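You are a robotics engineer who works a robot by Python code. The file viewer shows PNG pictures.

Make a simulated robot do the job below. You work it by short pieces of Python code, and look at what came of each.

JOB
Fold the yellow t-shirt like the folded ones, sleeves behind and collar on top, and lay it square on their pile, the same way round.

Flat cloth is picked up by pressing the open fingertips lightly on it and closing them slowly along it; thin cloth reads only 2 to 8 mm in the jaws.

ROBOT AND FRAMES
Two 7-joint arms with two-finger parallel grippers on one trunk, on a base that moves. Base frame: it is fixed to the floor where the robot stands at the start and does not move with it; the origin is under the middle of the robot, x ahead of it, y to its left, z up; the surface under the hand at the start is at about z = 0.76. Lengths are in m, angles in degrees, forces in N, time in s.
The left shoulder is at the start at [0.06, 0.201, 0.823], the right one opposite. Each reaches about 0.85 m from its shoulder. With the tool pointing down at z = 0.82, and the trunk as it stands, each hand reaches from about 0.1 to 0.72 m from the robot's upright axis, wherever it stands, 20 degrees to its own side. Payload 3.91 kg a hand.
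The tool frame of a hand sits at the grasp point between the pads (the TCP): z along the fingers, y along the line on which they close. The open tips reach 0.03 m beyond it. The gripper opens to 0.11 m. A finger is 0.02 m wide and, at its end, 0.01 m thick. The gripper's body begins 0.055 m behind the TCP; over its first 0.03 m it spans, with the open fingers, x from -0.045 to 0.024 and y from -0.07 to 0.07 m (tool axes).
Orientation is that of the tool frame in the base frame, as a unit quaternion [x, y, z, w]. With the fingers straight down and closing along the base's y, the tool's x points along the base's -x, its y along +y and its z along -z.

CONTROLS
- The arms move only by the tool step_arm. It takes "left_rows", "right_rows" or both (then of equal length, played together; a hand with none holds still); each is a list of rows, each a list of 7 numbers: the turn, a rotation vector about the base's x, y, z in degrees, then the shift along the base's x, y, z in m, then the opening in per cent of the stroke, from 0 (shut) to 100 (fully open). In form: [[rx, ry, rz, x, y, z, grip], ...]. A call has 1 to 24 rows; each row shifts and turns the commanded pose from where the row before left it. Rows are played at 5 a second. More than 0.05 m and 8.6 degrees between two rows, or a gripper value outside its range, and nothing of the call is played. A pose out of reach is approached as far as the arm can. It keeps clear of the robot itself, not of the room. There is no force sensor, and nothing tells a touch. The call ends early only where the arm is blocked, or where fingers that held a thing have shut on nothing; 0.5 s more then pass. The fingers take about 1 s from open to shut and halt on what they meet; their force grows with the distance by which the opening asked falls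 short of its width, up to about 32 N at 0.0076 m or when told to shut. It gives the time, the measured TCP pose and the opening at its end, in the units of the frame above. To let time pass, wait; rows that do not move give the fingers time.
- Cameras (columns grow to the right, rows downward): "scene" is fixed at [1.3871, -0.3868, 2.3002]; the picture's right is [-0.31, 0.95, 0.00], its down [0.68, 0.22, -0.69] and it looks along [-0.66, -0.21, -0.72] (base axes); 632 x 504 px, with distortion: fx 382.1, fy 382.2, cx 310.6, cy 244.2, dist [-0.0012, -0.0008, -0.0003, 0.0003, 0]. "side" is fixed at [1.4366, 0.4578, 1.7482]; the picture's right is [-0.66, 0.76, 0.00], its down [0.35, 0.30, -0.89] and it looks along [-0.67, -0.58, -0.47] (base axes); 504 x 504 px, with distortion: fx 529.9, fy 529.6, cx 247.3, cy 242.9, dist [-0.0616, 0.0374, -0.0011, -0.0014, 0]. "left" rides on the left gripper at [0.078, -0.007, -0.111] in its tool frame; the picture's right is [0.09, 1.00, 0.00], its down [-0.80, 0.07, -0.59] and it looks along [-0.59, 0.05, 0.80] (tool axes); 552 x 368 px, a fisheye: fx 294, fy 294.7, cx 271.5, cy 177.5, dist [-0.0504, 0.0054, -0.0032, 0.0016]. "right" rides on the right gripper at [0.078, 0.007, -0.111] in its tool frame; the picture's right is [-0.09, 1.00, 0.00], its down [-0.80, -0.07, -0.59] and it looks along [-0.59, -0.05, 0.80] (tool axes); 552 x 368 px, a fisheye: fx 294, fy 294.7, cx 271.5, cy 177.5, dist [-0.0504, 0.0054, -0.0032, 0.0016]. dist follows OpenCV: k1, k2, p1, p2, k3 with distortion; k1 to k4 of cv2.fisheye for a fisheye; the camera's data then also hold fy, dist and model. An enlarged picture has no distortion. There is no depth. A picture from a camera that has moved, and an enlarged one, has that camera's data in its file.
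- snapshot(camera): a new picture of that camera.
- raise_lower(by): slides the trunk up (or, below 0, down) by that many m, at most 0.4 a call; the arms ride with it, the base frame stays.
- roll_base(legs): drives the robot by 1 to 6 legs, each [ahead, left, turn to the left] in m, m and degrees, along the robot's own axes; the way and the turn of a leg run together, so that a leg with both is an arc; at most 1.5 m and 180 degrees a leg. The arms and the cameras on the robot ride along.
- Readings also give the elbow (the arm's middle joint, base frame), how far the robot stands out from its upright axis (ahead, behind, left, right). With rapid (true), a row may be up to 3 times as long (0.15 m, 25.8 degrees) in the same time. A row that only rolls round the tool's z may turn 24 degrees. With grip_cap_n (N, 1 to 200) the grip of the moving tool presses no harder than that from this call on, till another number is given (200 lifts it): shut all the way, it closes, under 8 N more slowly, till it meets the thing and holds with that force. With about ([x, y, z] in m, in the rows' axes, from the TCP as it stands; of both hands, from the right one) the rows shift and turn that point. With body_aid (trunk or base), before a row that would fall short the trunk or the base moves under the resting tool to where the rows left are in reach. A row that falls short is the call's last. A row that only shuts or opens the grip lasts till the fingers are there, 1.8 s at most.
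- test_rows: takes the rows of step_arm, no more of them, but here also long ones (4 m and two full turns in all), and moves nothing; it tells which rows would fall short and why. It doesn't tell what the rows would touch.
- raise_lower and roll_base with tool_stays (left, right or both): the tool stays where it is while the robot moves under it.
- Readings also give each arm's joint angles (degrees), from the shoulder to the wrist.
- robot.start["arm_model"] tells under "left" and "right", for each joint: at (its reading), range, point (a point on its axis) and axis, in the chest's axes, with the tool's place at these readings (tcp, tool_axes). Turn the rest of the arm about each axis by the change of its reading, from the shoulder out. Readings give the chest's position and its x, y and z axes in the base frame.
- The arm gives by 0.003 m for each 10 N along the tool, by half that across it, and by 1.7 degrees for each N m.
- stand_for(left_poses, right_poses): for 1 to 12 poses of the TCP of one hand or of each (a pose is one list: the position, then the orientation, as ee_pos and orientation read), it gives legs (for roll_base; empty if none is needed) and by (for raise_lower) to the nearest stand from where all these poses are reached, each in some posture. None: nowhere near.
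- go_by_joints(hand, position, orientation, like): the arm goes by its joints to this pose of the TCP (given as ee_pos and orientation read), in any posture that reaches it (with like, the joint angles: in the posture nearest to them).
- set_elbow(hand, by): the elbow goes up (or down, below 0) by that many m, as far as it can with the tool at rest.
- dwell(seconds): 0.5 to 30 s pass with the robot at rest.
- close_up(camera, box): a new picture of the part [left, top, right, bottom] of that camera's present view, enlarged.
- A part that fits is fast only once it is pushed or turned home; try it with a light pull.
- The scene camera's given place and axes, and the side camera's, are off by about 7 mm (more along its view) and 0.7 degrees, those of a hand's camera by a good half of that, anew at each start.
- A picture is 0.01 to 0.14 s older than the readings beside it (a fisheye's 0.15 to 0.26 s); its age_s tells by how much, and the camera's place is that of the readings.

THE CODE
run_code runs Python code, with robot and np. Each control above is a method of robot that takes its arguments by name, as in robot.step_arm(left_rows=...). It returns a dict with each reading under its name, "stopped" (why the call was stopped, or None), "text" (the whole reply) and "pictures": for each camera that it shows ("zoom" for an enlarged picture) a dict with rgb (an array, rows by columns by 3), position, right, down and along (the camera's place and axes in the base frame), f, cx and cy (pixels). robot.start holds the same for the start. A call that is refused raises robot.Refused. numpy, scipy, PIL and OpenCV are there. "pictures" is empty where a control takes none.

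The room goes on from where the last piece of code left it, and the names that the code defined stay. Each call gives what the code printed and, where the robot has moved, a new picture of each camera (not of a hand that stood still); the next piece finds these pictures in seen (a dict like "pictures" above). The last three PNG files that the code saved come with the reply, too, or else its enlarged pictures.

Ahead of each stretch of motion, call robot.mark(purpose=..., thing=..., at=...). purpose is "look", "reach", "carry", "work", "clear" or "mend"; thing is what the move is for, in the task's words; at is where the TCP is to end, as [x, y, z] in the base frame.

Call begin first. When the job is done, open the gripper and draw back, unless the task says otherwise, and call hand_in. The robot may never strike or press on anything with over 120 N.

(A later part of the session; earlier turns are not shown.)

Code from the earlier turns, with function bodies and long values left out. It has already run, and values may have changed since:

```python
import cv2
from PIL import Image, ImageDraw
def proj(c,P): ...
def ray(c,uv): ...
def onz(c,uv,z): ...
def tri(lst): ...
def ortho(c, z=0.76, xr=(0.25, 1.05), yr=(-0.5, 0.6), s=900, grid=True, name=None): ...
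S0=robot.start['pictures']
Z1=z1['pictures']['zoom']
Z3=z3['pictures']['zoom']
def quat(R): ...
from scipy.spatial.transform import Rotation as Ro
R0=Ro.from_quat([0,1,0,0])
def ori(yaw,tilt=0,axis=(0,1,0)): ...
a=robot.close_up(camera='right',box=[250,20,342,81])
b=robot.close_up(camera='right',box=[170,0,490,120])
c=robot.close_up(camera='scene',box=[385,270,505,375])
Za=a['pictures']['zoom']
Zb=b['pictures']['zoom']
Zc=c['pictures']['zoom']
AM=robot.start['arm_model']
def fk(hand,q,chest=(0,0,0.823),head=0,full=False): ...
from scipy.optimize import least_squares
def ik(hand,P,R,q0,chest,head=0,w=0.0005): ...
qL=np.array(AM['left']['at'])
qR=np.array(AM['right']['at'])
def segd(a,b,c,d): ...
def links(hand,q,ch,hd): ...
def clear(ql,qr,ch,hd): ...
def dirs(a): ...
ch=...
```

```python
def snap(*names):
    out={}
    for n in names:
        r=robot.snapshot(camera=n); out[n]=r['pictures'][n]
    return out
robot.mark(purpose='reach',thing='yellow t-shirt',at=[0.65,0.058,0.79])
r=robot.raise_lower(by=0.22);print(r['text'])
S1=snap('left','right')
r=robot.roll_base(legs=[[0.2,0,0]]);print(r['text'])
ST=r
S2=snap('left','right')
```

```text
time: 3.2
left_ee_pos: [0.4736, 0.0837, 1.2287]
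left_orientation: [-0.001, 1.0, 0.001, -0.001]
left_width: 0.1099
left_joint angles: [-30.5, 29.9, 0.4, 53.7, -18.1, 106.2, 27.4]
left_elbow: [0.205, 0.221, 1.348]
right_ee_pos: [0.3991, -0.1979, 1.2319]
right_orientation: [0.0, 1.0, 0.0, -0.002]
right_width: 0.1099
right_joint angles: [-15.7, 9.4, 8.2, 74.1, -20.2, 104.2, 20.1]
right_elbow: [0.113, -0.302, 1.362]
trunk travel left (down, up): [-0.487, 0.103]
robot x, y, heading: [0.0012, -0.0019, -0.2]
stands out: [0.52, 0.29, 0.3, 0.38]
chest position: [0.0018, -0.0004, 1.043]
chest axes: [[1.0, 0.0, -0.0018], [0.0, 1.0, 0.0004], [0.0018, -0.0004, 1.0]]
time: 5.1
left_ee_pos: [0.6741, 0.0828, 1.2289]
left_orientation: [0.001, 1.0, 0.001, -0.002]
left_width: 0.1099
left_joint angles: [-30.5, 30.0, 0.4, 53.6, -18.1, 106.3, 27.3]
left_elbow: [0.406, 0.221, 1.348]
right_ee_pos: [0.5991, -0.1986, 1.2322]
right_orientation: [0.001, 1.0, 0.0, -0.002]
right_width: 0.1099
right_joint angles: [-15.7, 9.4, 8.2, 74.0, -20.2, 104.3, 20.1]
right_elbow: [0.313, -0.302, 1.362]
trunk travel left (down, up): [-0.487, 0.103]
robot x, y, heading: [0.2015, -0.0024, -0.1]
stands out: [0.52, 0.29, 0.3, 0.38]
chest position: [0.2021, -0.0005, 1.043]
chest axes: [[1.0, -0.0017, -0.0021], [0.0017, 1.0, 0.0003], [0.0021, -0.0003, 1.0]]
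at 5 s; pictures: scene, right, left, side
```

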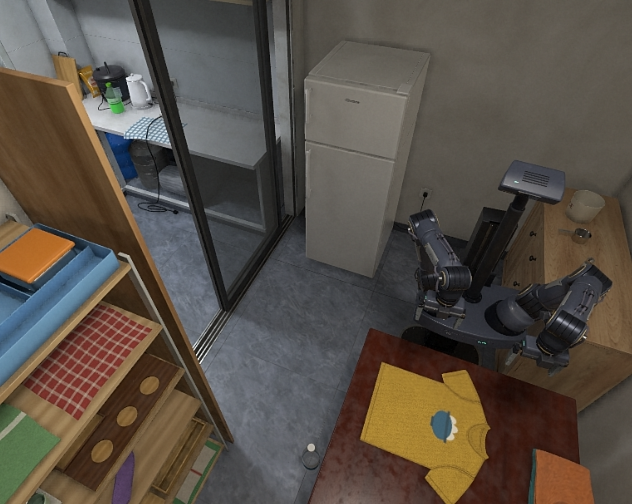

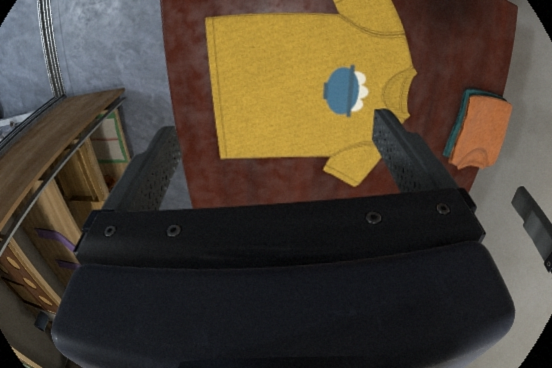

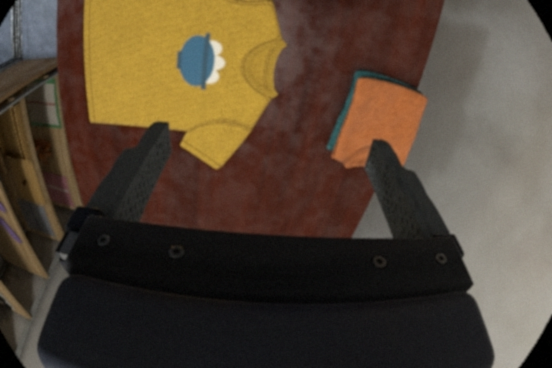

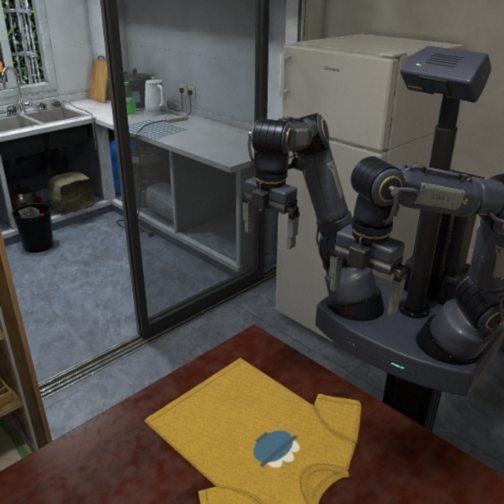

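```python
def zoom(cam,box): return robot.close_up(camera=cam,box=box)['pictures']['zoom']
PL=zoom('left',[315,55,440,180]);PR=zoom('right',[425,75,530,180])
SL=zoom('left',[75,0,295,180]);SR=zoom('right',[195,0,425,195])
I=Image.new('RGB',(1104,552));I.paste(Image.fromarray(PL['rgb']),(0,0));I.paste(Image.fromarray(PR['rgb']),(552,0));I.save('a.png')
I=Image.new('RGB',(1200,600));I.paste(ortho(PL,z=0.793,xr=(0.65,1.05),yr=(0.15,0.55),s=1500),(0,0));I.paste(ortho(PR,z=0.793,xr=(0.65,1.05),yr=(0.15,0.55),s=1500),(600,0));I.save('b.png')
I=Image.new('RGB',(1200,600));I.paste(ortho(SL,z=0.763,xr=(0.44,1.04),yr=(-0.42,0.18),s=1000),(0,0));I.paste(ortho(SR,z=0.763,xr=(0.44,1.04),yr=(-0.42,0.18),s=1000),(600,0));I.save('c.png')
```

```text
at 5 s; pictures: a.png, b.png, c.png
```

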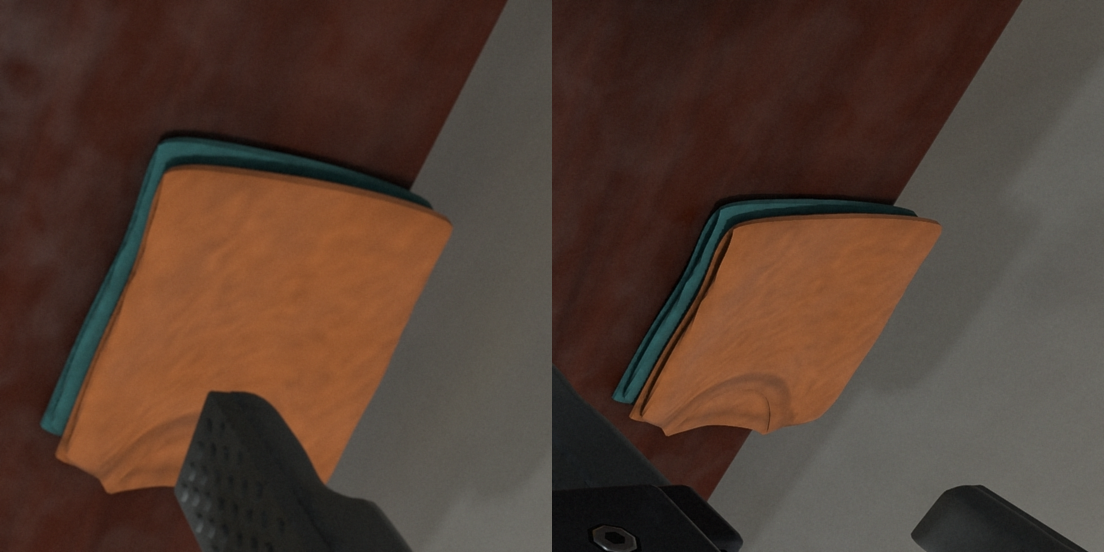

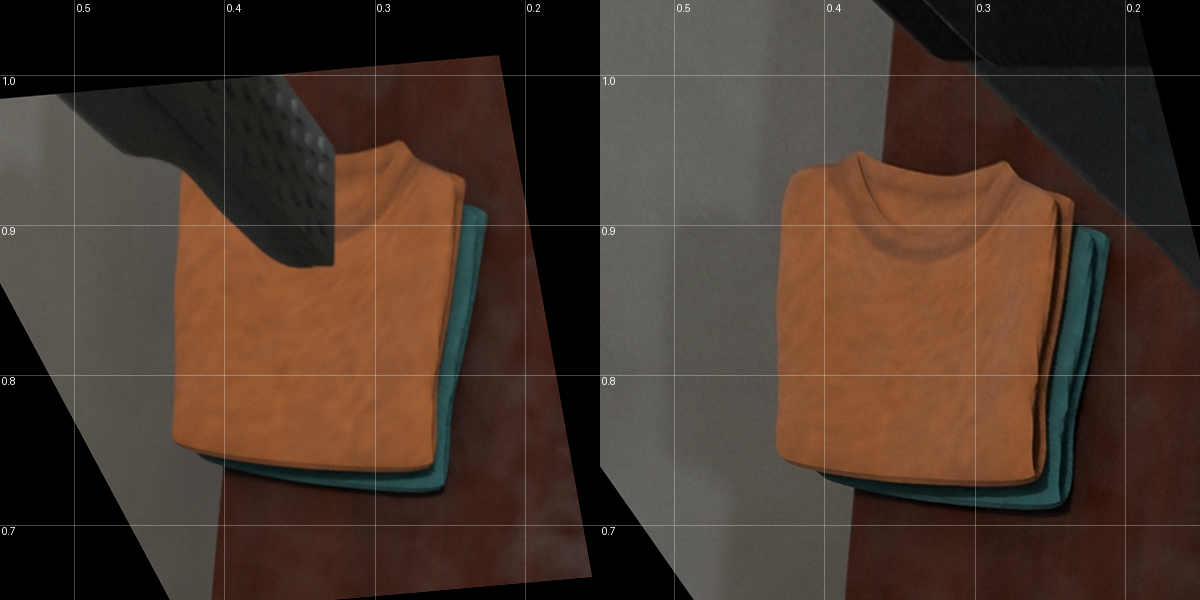

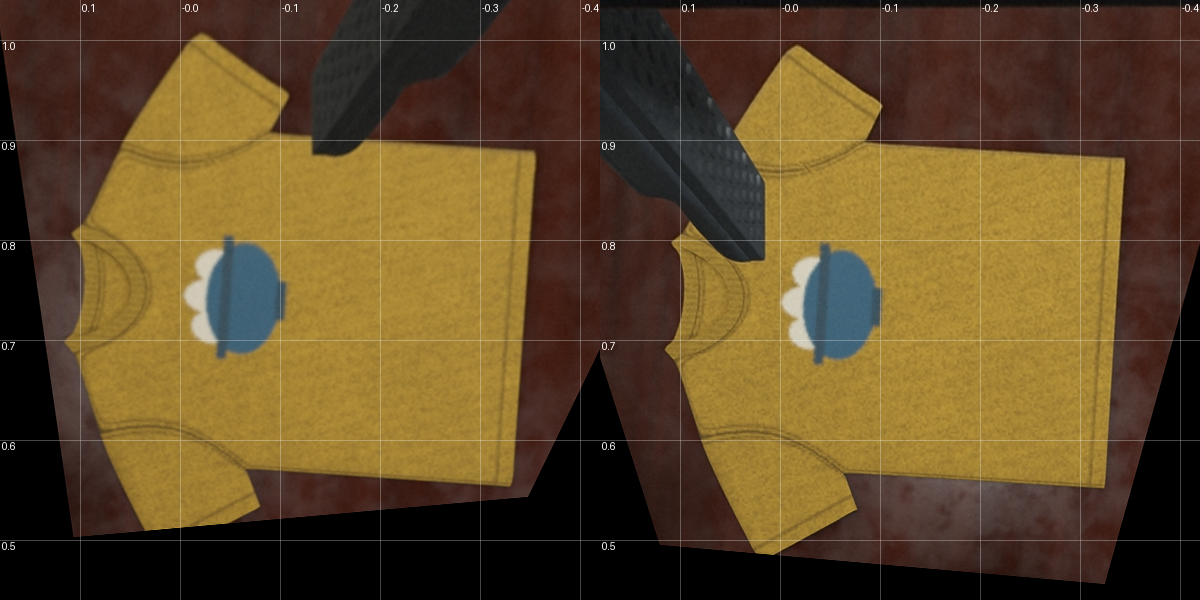

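```python
CMD={h:dict(p=np.array(ST[h+'_ee_pos'],float),R=Ro.from_quat(ST[h+'_orientation']),g=100.0) for h in ('left','right')}
def mkrows(h,path):
    rows=[];p=CMD[h]['p'];R=CMD[h]['R']
    for P,Q,g in path:
        rows.append([float(v) for v in np.r_[np.degrees((Q*R.inv()).as_rotvec()),np.array(P)-p,g]]);p=np.array(P);R=Q
    return rows
def lin(h,P,Q=None,g=None,n=6,frm=None,ease=False):
    p0,R0_,g0=frm if frm else (CMD[h]['p'],CMD[h]['R'],CMD[h]['g'])
    Q=R0_ if Q is None else Q; g=g0 if g is None else g; rv=(Q*R0_.inv()).as_rotvec(); out=[]
    for i in range(1,n+1):
        t=i/n
        if ease: t=0.5*t+0.5*(3*t*t-2*t**3)
        out.append((np.array(p0)+(np.array(P)-p0)*t,Ro.from_rotvec(rv*t)*R0_,g0+(g-g0)*t))
    return out
def test(L=None,R=None):
    kw={}
    if L: kw['left_rows']=mkrows('left',L)
    if R: kw['right_rows']=mkrows('right',R)
    t=robot.test_rows(**kw);print(t['text']);return t
def go(L=None,R=None,**kw):
    global ST
    if L: kw['left_rows']=mkrows('left',L)
    if R: kw['right_rows']=mkrows('right',R)
    r=robot.step_arm(**kw);ST=r
    for h,pa in (('left',L),('right',R)):
        if pa: CMD[h]=dict(p=np.array(pa[-1][0]),R=pa[-1][1],g=pa[-1][2])
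        e=np.array(r[h+'_ee_pos'])-CMD[h]['p']; ea=np.degrees((Ro.from_quat(r[h+'_orientation'])*CMD[h]['R'].inv()).as_rotvec())
        print(h,r[h+'_ee_pos'],'err mm',(e*1000).round(1),'deg',ea.round(1),'w',r[h+'_width'],'q',r[h+'_joint angles'],'elbow',r[h+'_elbow'])
    print('t',r['time'],'stopped',r['stopped'],'chest',r['chest position'])
    if r['stopped']: print(r['text'])
    return r
ANG=-3.6;U,V=dirs(ANG);O=np.array([0.7185,-0.3415,0])
def sh(u,v,z): return O+u*U+v*V+np.array([0,0,z])
pL=sh(-0.09,0.397,0.87);pR=sh(-0.09,0.018,0.87);print(pL,pR)
L=lin('left',pL,ori(ANG-90),55,n=14,ease=True);R=lin('right',pR,ori(ANG+90),55,n=14,ease=True)
print(np.abs(np.array(mkrows('left',L))).max(0))
t=test(L,R)
```

```text
[0.65360543 0.06036776 0.87      ] [ 0.62980782 -0.31788437  0.87      ]
[2.44548835e-02 7.30656283e-03 8.31282723e+00 1.82240339e-03
 1.99470374e-03 3.19138484e-02 9.80648688e+01]
every row is in reach
at 5 s; pictures: scene, side
```

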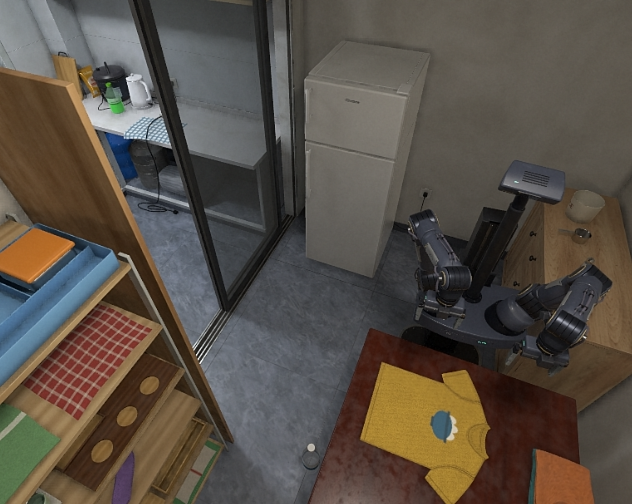

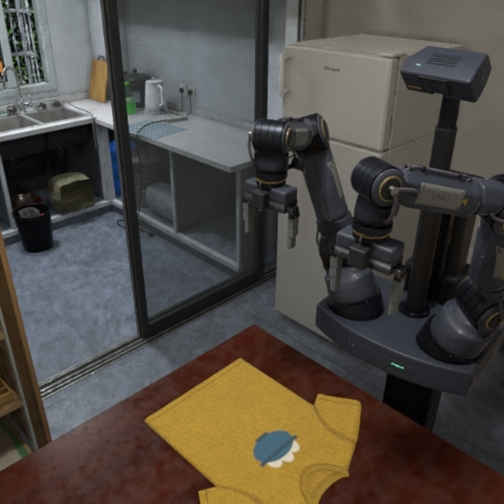

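```python
robot.mark(purpose='reach',thing='yellow t-shirt',at=sh(-0.09,0.397,0.79).round(3).tolist())
r=go(L,R)
S3=snap('left','right')
HL=zoom('left',[150,0,400,230]);HR=zoom('right',[150,0,400,230])
I=Image.new('RGB',(1200,600));I.paste(ortho(HL,z=0.763,xr=(0.5,0.8),yr=(-0.1,0.2),s=2000),(0,0));I.paste(ortho(HR,z=0.763,xr=(0.5,0.8),yr=(-0.45,-0.15),s=2000),(600,0));I.save('c.png')
```

```text
left [0.652, 0.0604, 0.8703] err mm [-1.6  0.   0.3] deg [0.2 0.3 0.1] w 0.0599 q [-11.8, 45.4, 11.2, 100.5, -36.8, 48.6, -45.1] elbow [0.496, 0.236, 1.283]
right [0.6291, -0.3184, 0.87] err mm [-0.7 -0.5  0. ] deg [0.1 0.1 0.2] w 0.0599 q [16.7, 29.1, 2.3, 107.0, -30.8, 43.0, -78.8] elbow [0.417, -0.347, 1.305]
t 8.8 stopped None chest [0.202, -0.0008, 1.043]
at 9 s; pictures: scene, right, left, side, c.png
```

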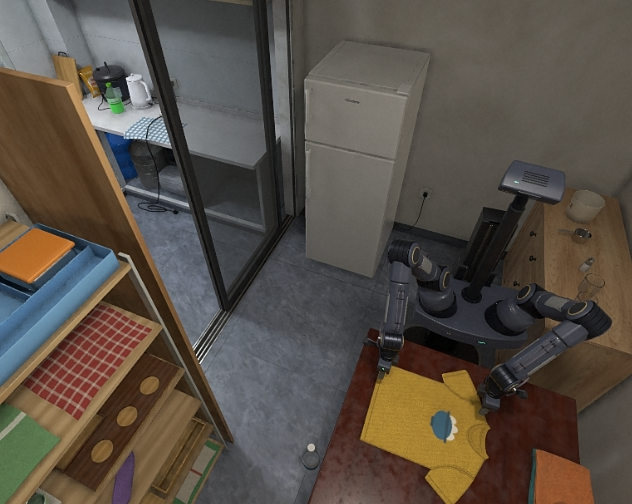

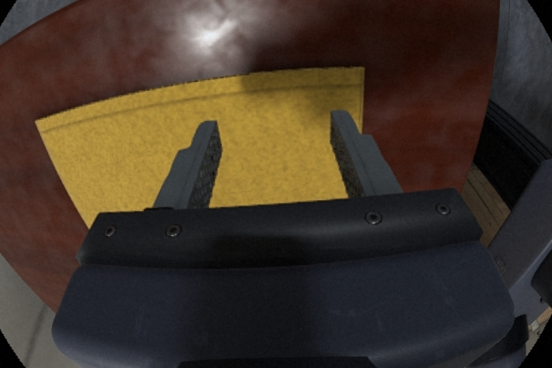

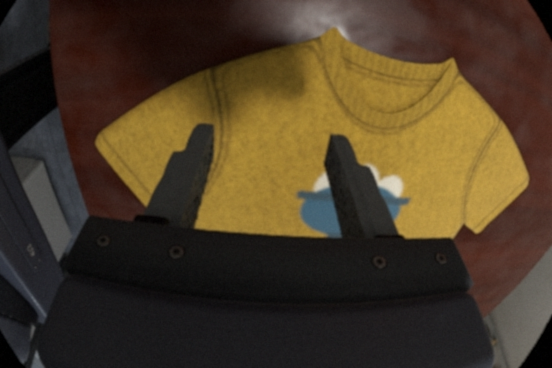

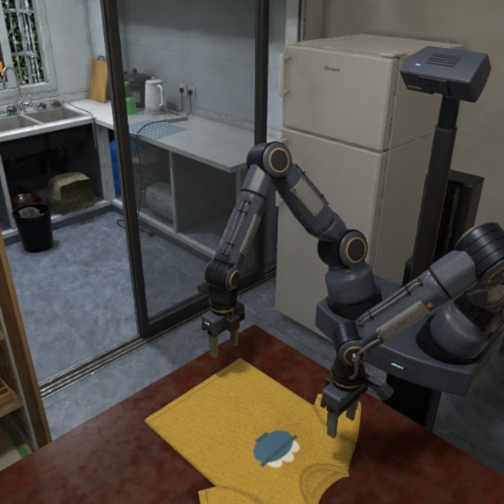

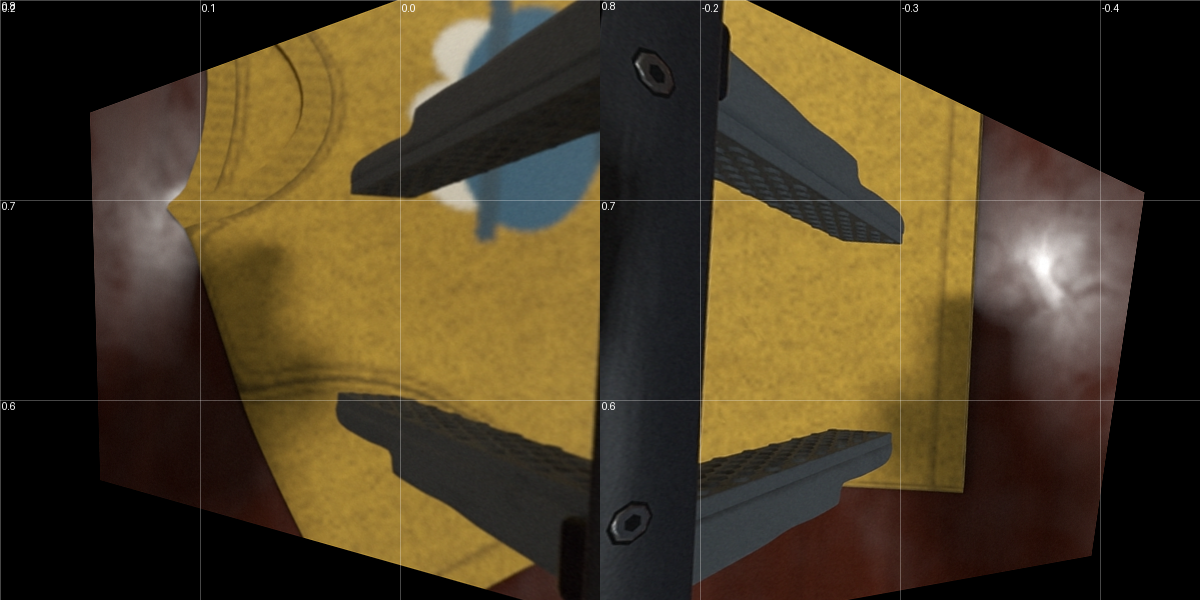

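```python
FE={'hn':(0.554,-0.331),'hf':(0.886,-0.351),'an':(0.570,-0.066),'af':(0.903,-0.088),'cn':(0.695,0.115),'cf':(0.803,0.108),
    'sn1':(0.481,0.015),'sn2':(0.532,-0.080),'sf1':(1.002,-0.02),'sf2':(0.940,-0.107),'p1':(0.683,-0.040),'p2':(0.800,-0.047)}
def patch(c,xy,h,z=0.763,s=2000):
    im=np.array(ortho(c,z=z,xr=(xy[0]-h,xy[0]+h+1e-6),yr=(xy[1]-h,xy[1]+h+1e-6),s=s,grid=False)).astype(np.float32)
    y=(im[...,1]-im[...,2])/(im.sum(-1)+30)
    return cv2.GaussianBlur(y,(0,0),2),im
views=[('left',S0['left']),('right',S0['right']),('left',S1['left']),('right',S1['right']),('left',SL),('right',SR),('left',S2['left']),('right',S2['right']),('left',S3['left']),('right',S3['right']),('left',HL),('right',HR),('scene',Z1),('side',Z3)]
OBS=[]
for k,xy in FE.items():
    T,_=patch(Z1 if k!='sf1' else SR,xy,0.02); line=k
    for i,(n,c) in enumerate(views):
        uv=proj(c,[*xy,0.763]); H_,W_=c['rgb'].shape[:2]
        if not(8<uv[0]<W_-8 and 8<uv[1]<H_-8): continue
        A,_=patch(c,xy,0.04); m=cv2.matchTemplate(A,T,cv2.TM_CCOEFF_NORMED); _,mx,_,loc=cv2.minMaxLoc(m)
        if mx<0.955: continue
        dx=-(loc[1]-40)/2000;dy=-(loc[0]-40)/2000
        OBS.append((n,c,k,proj(c,[xy[0]+dx,xy[1]+dy,0.763]))); line+=' %d:(%.1f,%.1f)'%(i,dx*1000,dy*1000)
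    print(line)
def corr(c,e):
    M=np.array([c['right'],c['down'],c['along']],float)
    return M
def toolR(n,c):
    return None
# errors are expressed in the tool frame for hand cameras, in the base frame for fixed ones
TR={}
for i,(n,c) in enumerate(views):
    TR[id(c)]=np.eye(3) if n in('scene','side') else (R0.as_matrix() if i<8 else CMD[n]['R'].as_matrix())
def fix(c,e,Rt):
    d=dict(c); Rr=Ro.from_rotvec(Rt@e[3:]).as_matrix()
    d['position']=np.array(c['position'])+Rt@e[:3]
    for k in('right','down','along'): d[k]=Rr@np.array(c[k])
    return d
cams=['left','right','scene','side'];keys=list(FE)
def res(x):
    E=x[:24].reshape(4,6);Pts=x[24:-1].reshape(-1,2);z=x[-1];out=[]
    for n,c,k,uv in OBS:
        P=np.r_[Pts[keys.index(k)],z]; d=fix(c,E[cams.index(n)],TR[id(c)])
        out+=list((onz(d,[uv],z)[0]-P)[:2]/0.001)
    for i in range(4):
        s=0.55 if i<2 else 1
        out+=list(E[i,:3]/(0.0045*s))+list(E[i,3:]/(np.radians(0.45)*s))
    return np.array(out)
s=least_squares(res,np.r_[np.zeros(24),np.array(list(FE.values())).ravel(),0.763],loss='soft_l1',x_scale=0.001)
EC=dict(zip(cams,s.x[:24].reshape(4,6)));print({k:((v[:3]*1000).round(1),np.degrees(v[3:]).round(2)) for k,v in EC.items()})
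print('z',s.x[-1],np.sqrt(np.linalg.inv(s.jac.T@s.jac)[-1,-1]),'rms',np.sqrt(np.mean(s.fun**2)));FP=dict(zip(keys,s.x[24:-1].reshape(-1,2).round(4)));print(FP)
```

```text
hn 0:(2.5,-4.0) 1:(-3.5,13.0) 2:(0.5,-0.5) 3:(-3.0,11.0) 4:(4.5,5.0) 5:(2.5,12.5) 7:(0.0,11.0) 9:(4.0,5.0) 11:(4.5,6.0) 12:(0.0,0.0) 13:(10.5,7.0)
hf 4:(2.0,-0.5) 5:(-5.0,11.0) 6:(3.5,-6.5) 7:(-5.5,8.0) 9:(-3.5,7.0) 12:(0.0,0.0) 13:(7.5,5.0)
an 2:(5.0,5.5) 3:(-4.0,7.5) 7:(0.0,7.5) 12:(0.0,0.0) 13:(12.0,8.0)
af 4:(4.0,3.0) 5:(-5.5,8.0) 6:(4.5,-1.5) 8:(4.0,1.0) 12:(0.0,0.0) 13:(9.5,6.5)
cn 0:(6.0,6.0) 2:(5.5,5.0) 4:(5.5,4.5) 5:(-1.5,5.0) 6:(4.5,4.5) 7:(-2.5,6.5) 8:(3.0,4.5) 10:(3.5,4.5) 12:(0.0,0.0) 13:(13.0,9.0)
cf 2:(5.5,7.5) 4:(5.0,5.0) 5:(-4.0,6.0) 6:(4.5,5.5) 7:(-4.5,7.5) 8:(3.5,6.5) 12:(0.0,0.0)
sn1 0:(9.5,5.5) 1:(-2.0,8.5) 2:(8.5,5.0) 3:(-2.5,8.0) 8:(-1.5,6.0) 12:(0.0,0.0) 13:(11.5,8.0)
sn2 0:(7.0,5.0) 2:(6.5,5.5) 3:(-2.0,8.5) 4:(6.0,7.5) 5:(2.5,10.0) 12:(0.0,0.0) 13:(9.0,7.0)
sf1 4:(12.0,-5.0) 5:(0.0,0.0) 6:(14.0,-6.0) 7:(2.5,-0.5) 8:(17.0,-8.5)
sf2 2:(9.0,-7.5) 4:(6.5,1.0) 5:(-4.0,7.5) 6:(6.0,-3.0) 7:(-5.0,3.5) 8:(11.5,-3.5) 12:(0.0,0.0) 13:(8.5,6.5)
p1 0:(6.5,3.0) 2:(4.5,3.0) 3:(-5.0,8.0) 4:(5.0,5.5) 5:(-0.5,8.5) 6:(4.0,4.5) 7:(-2.0,7.0) 8:(2.5,4.0) 10:(3.0,3.5) 12:(0.0,0.0) 13:(10.5,8.0)
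p2 2:(6.5,2.0) 3:(-6.0,7.5) 4:(5.0,4.5) 5:(-2.5,8.0) 6:(5.0,3.5) 7:(-3.0,7.0) 8:(4.0,3.5) 12:(0.0,0.0) 13:(10.0,7.5)
{'left': (array([0.8, 0.4, 4.7]), array([-0.1 , -0.02, -0.47])), 'right': (array([-0. , -0.7, -4.5]), array([ 0.05, -0.36,  0.06])), 'scene': (array([-1.1, -0.3, -0.9]), array([ 0.24, -0.12, -0.16])), 'side': (array([-2.7, -5.3,  1. ]), array([ 0.3 ,  0.18, -0.05]))}
z 0.7630564413331137 0.003947843235594419 rms 1.3022239449737718
{'hn': array([ 0.5578, -0.3225]), 'hf': array([ 0.8888, -0.344 ]), 'an': array([ 0.574, -0.058]), 'af': array([ 0.9057, -0.0806]), 'cn': array([0.6983, 0.1223]), 'cf': array([0.8053, 0.1164]), 'sn1': array([0.4852, 0.0233]), 'sn2': array([ 0.5373, -0.0711]), 'sf1': array([ 1.013 , -0.0201]), 'sf2': array([ 0.9443, -0.1018]), 'p1': array([ 0.6867, -0.0319]), 'p2': array([ 0.8037, -0.0391])}
at 9 s; pictures: none, as the robot has not moved
```

```python
O=np.array([0.720,-0.340,0])
def cam_fix(c,n,R=None):
    Rt=np.eye(3) if n in('scene','side') else (R if R is not None else Ro.from_quat(ST[n+'_orientation'])).as_matrix()
    return fix(c,EC[n],Rt)
pL=sh(-0.09,0.400,0.7905);pR=sh(-0.09,0.018,0.7905)
r=go(lin('left',pL+[0.001,0,0],n=5,ease=True),lin('right',pR,n=5,ease=True))
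HL=zoom('left',[180,70,370,190]);HR=zoom('right',[180,70,370,190])
```

```text
left [0.6545, 0.0652, 0.7927] err mm [-1.8  0.3  2.2] deg [0.  0.2 0.1] w 0.0599 q [-11.0, 55.2, 6.4, 100.0, -41.9, 38.5, -42.1] elbow [0.532, 0.217, 1.243]
right [0.6301, -0.3164, 0.7926] err mm [-1.2 -0.   2.1] deg [ 0.2 -0.   0.3] w 0.0599 q [17.1, 40.2, -1.7, 106.6, -35.7, 31.6, -74.6] elbow [0.468, -0.351, 1.264]
t 10.2 stopped None chest [0.2015, -0.0006, 1.0433]
at 10 s; pictures: scene, right, left, side, 037_zoom.png, 038_zoom.png
```

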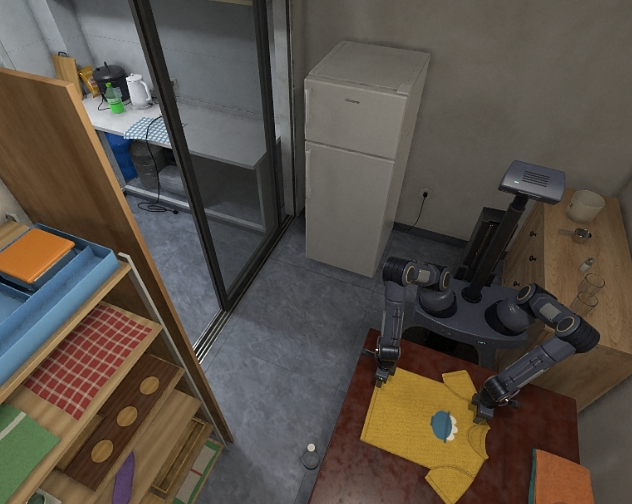

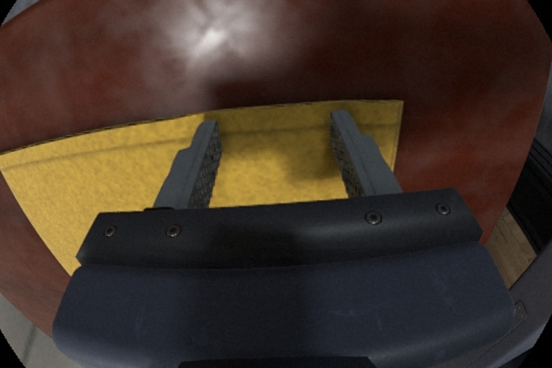

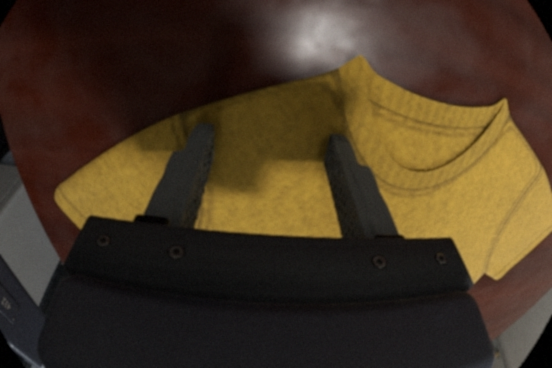

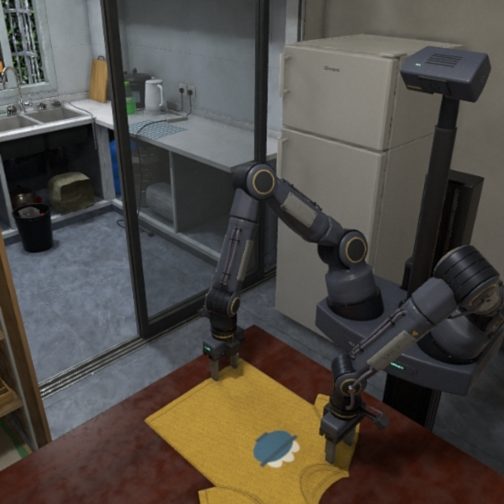

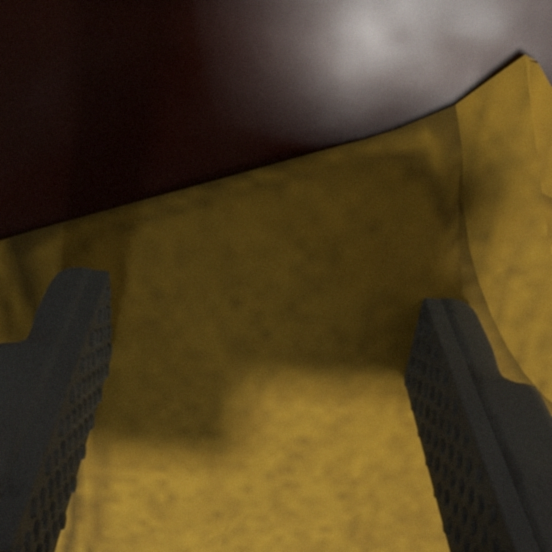

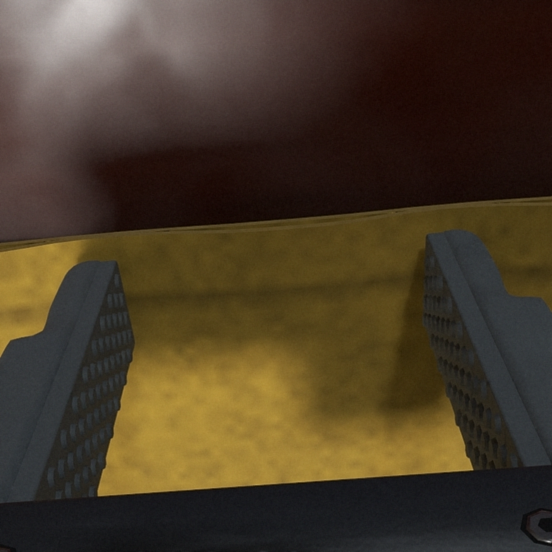

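```python
def hold(h,g,n): return lin(h,CMD[h]['p'],g=g,n=n)
r=go(hold('left',0,10)+[(CMD['left']['p'],CMD['left']['R'],0)],hold('right',0,10)+[(CMD['right']['p'],CMD['right']['R'],0)])
HL=zoom('left',[180,60,370,190]);HR=zoom('right',[180,60,370,190])
```

```text
left [0.6544, 0.0656, 0.7927] err mm [-1.9  0.7  2.2] deg [-0.1  0.2  0.1] w 0.007 q [-10.8, 55.1, 6.5, 100.0, -41.8, 38.4, -42.3] elbow [0.532, 0.218, 1.243]
right [0.63, -0.316, 0.7928] err mm [-1.3  0.4  2.3] deg [-0.1 -0.1  0.1] w 0.0062 q [16.7, 40.1, -1.9, 106.8, -35.9, 31.5, -74.2] elbow [0.468, -0.35, 1.264]
t 20.0 stopped None chest [0.2016, -0.0006, 1.043]
at 20 s; pictures: scene, right, left, side, 041_zoom.png, 042_zoom.png
```

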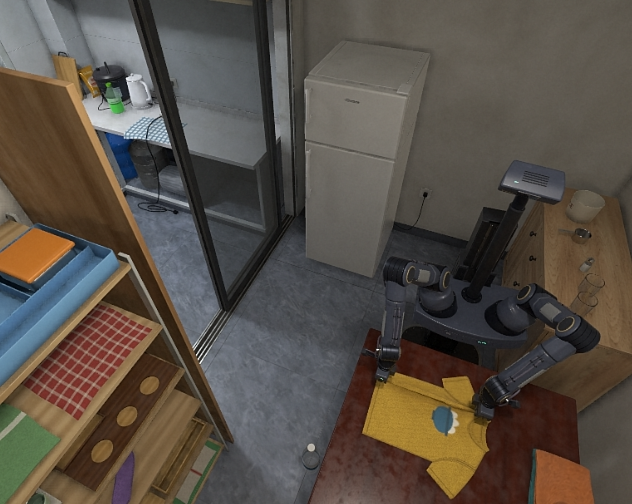

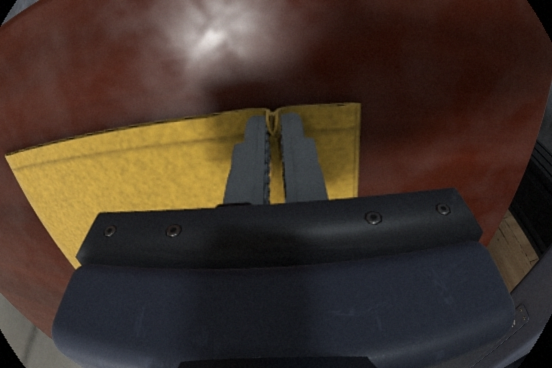

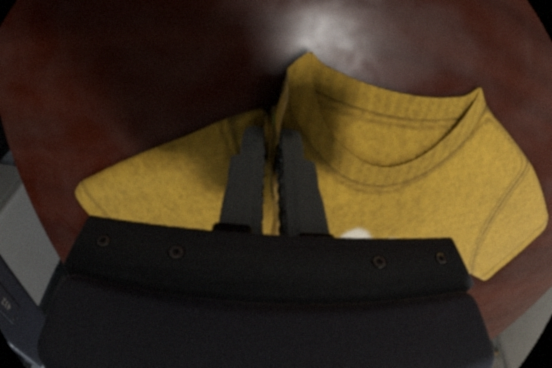

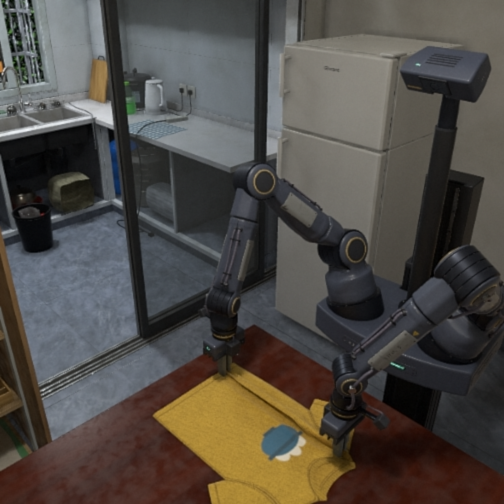

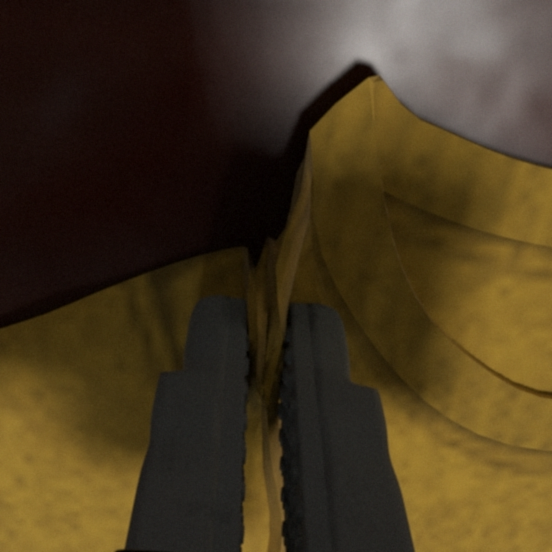

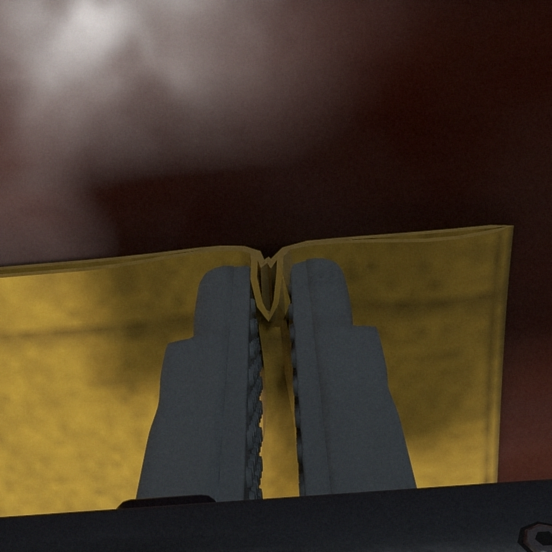

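```python
a=zoom('right',[240,95,304,145]);b=zoom('left',[240,90,304,170]);c=zoom('side',[195,335,270,400])
I=Image.new('RGB',(1104,552));I.paste(Image.fromarray(a['rgb']),(0,0));I.paste(Image.fromarray(b['rgb']),(552,0));I=I.point(lambda v:min(255,int(255*(v/140)**0.8)));I.save('a.png')
Image.fromarray(c['rgb']).save('b.png')
d=zoom('scene',[350,340,520,504]);ortho(d,z=0.763,xr=(0.44,1.04),yr=(-0.42,0.18),s=1200,name='c.png')
```

```text
at 20 s; pictures: a.png, b.png, c.png
```

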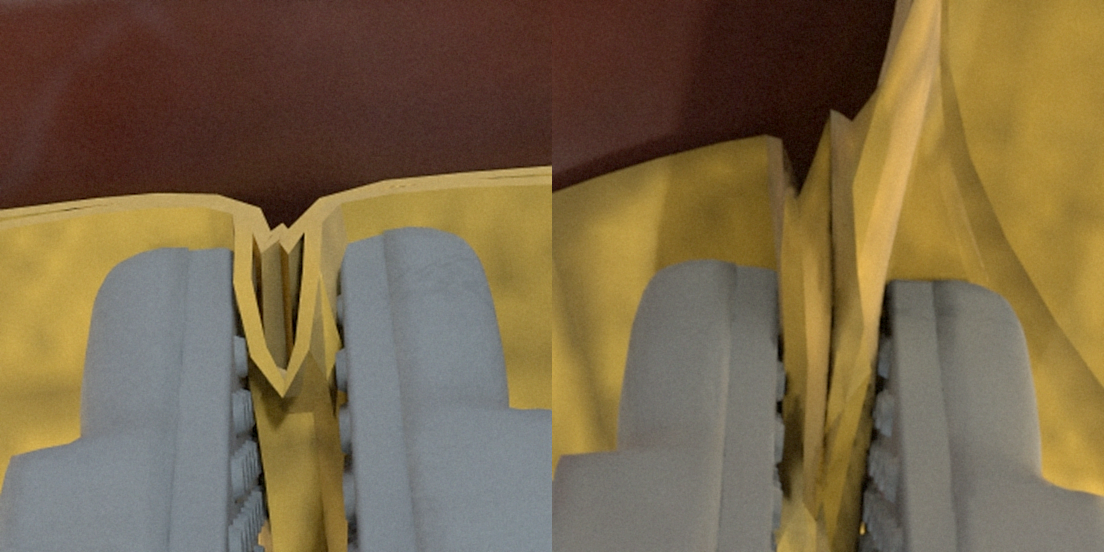

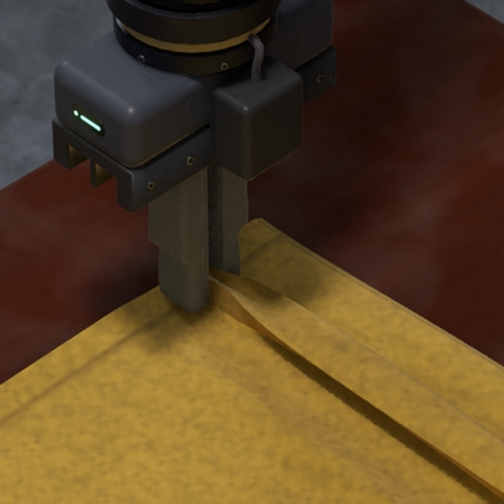

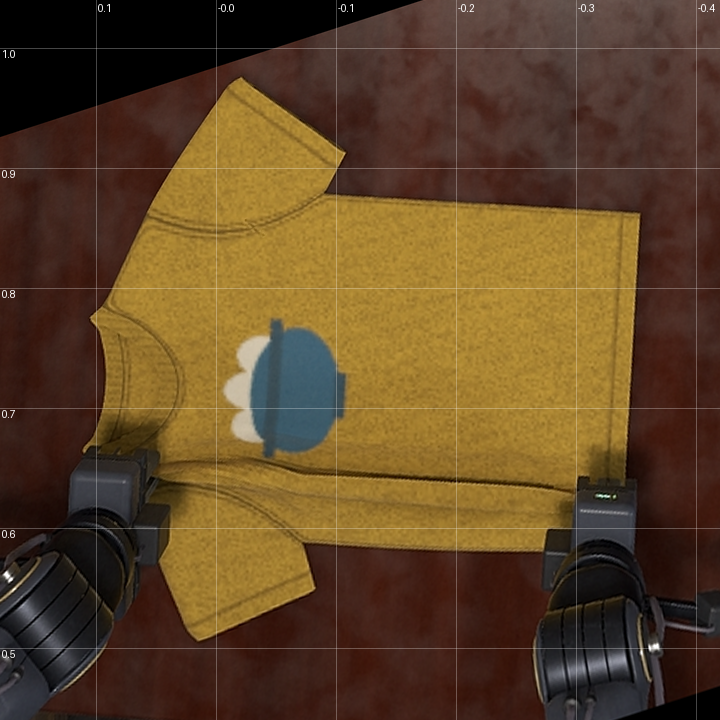

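```python
GL=CMD['left']['p'].copy();GR=CMD['right']['p'].copy();GL[2]=GR[2]=0.7927
def both(pts,g=None,tilts=None,spread=0.0):
    L=[];R=[]
    for i,(du,dz) in enumerate(pts):
        t=0 if tilts is None else tilts[i]
        T=Ro.from_rotvec(np.radians(t)*V)
        off=du*U+np.array([0,0,dz])+(T.apply([0,0,0.03])-[0,0,0.03])  # (du,dz) is the fingertips' path
        gg=g[i] if isinstance(g,(list,np.ndarray)) else g
        L.append((GL+off+spread*V,T*ori(ANG-90),CMD['left']['g'] if gg is None else gg))
        R.append((GR+off-spread*V,T*ori(ANG+90),CMD['right']['g'] if gg is None else gg))
    return L,R
robot.mark(purpose='work',thing='yellow t-shirt',at=(GL+0.15*U+[0,0,0.18]).round(3).tolist())
r=go(*both([(0.002,0.008),(0.008,0.022),(0.018,0.038),(0.03,0.054),(0.042,0.07)],spread=0.001))
a=zoom('right',[200,40,340,180]);b=zoom('left',[200,40,340,180])
I=Image.new('RGB',(1104,552));I.paste(Image.fromarray(a['rgb']),(0,0));I.paste(Image.fromarray(b['rgb']),(552,0));I=I.point(lambda v:min(255,int(255*(v/200)**0.8)));I.save('a.png')
Image.fromarray(zoom('side',[140,290,400,504])['rgb']).save('b.png')
```

```text
left [0.6967, 0.064, 0.8637] err mm [-1.6  0.8  1. ] deg [-0.1  0.2  0.1] w 0.0065 q [-9.6, 50.2, 11.5, 90.8, -36.1, 52.3, -50.2] elbow [0.516, 0.234, 1.2609]
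right [0.6714, -0.3198, 0.8629] err mm [-1.8  0.2  0.2] deg [-0.  -0.2  0.1] w 0.0062 q [16.2, 34.9, 3.2, 98.1, -30.3, 46.1, -79.2] elbow [0.445, -0.348, 1.285]
t 22.1 stopped None chest [0.2022, -0.0008, 1.043]
at 22 s; pictures: scene, right, left, side, a.png, b.png
```

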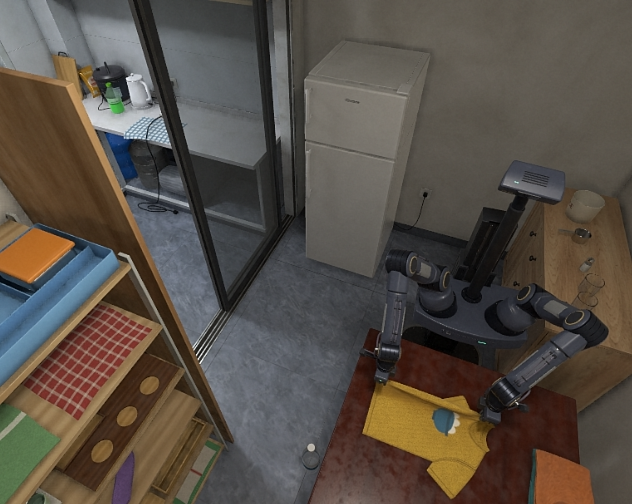

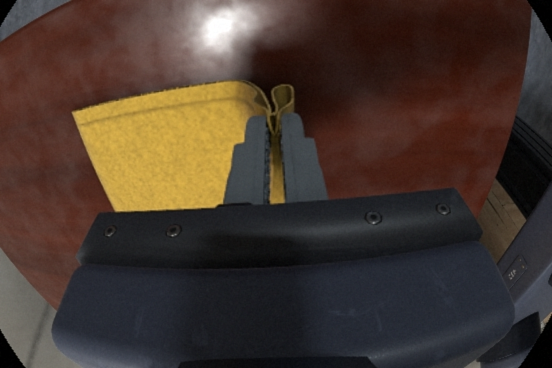

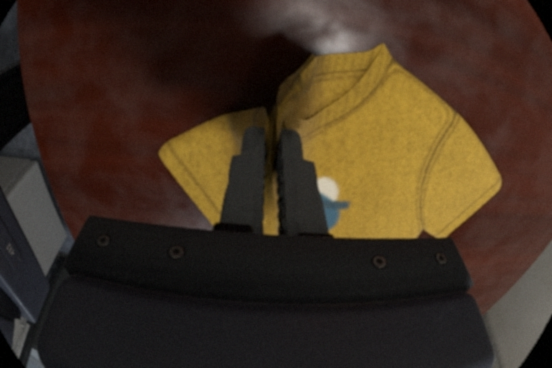

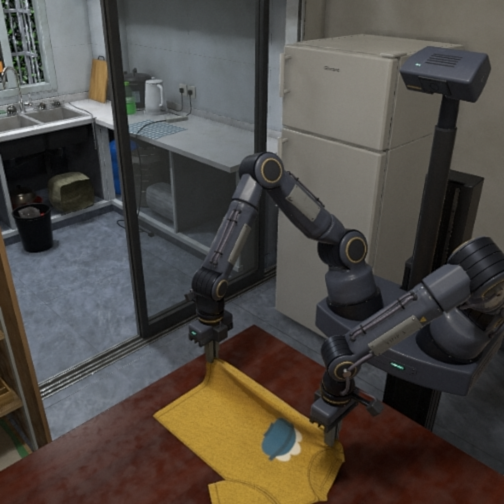

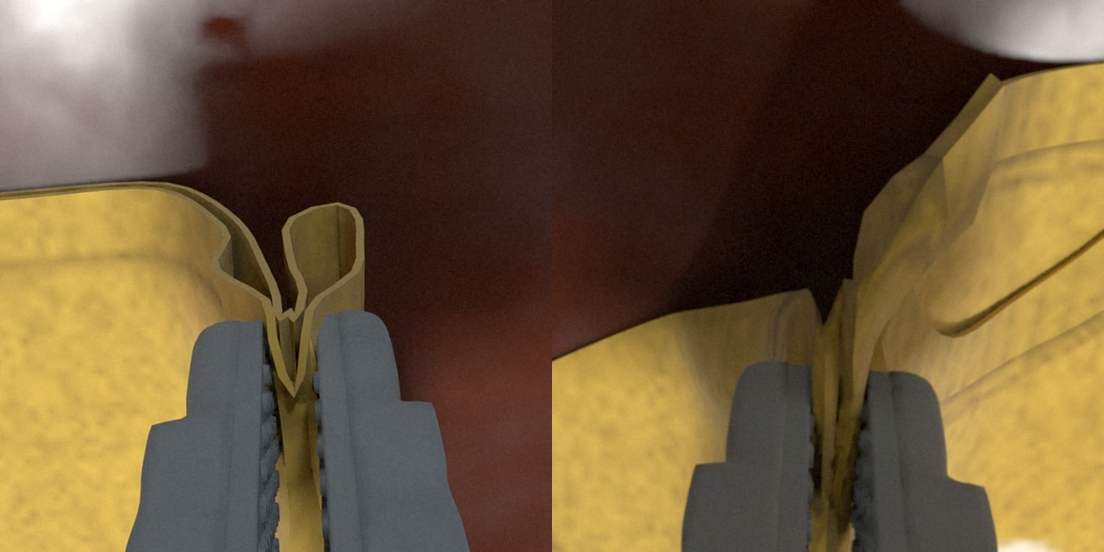

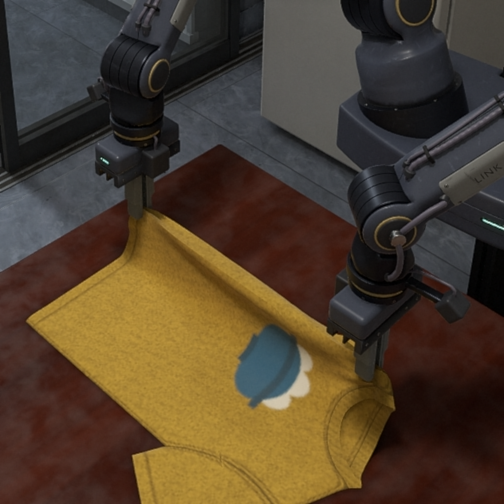

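```python
r=go(*both([(0.056,0.087),(0.072,0.105),(0.088,0.123),(0.104,0.141),(0.118,0.157),(0.128,0.169),(0.133,0.175)],spread=0.002))
def pair(box=[170,20,370,200],name='a.png',k=200):
    a=zoom('right',box);b=zoom('left',box)
    I=Image.new('RGB',(1104,552));I.paste(Image.fromarray(a['rgb']),(0,0));I.paste(Image.fromarray(b['rgb']),(552,0));I=I.point(lambda v:min(255,int(255*(v/k)**0.8)));I.save(name);return a,b
_=pair()
Image.fromarray(zoom('side',[140,270,400,504])['rgb']).save('b.png')
Image.fromarray(zoom('scene',[350,340,540,504])['rgb']).save('c.png')
```

```text
left [0.7874, 0.0584, 0.9687] err mm [-1.8 -0.1  1. ] deg [-0.1  0.4  0.1] w 0.0065 q [-11.5, 53.8, 14.6, 61.0, -31.2, 76.5, -62.0] elbow [0.527, 0.218, 1.249]
right [0.7619, -0.326, 0.9683] err mm [-2.   0.7  0.6] deg [ 0.1 -0.1  0.2] w 0.0062 q [12.0, 38.3, 6.8, 70.5, -25.6, 70.6, -84.9] elbow [0.464, -0.334, 1.278]
t 23.8 stopped None chest [0.2026, -0.0008, 1.043]
at 25 s; pictures: scene, right, left, side, a.png, b.png, c.png
```

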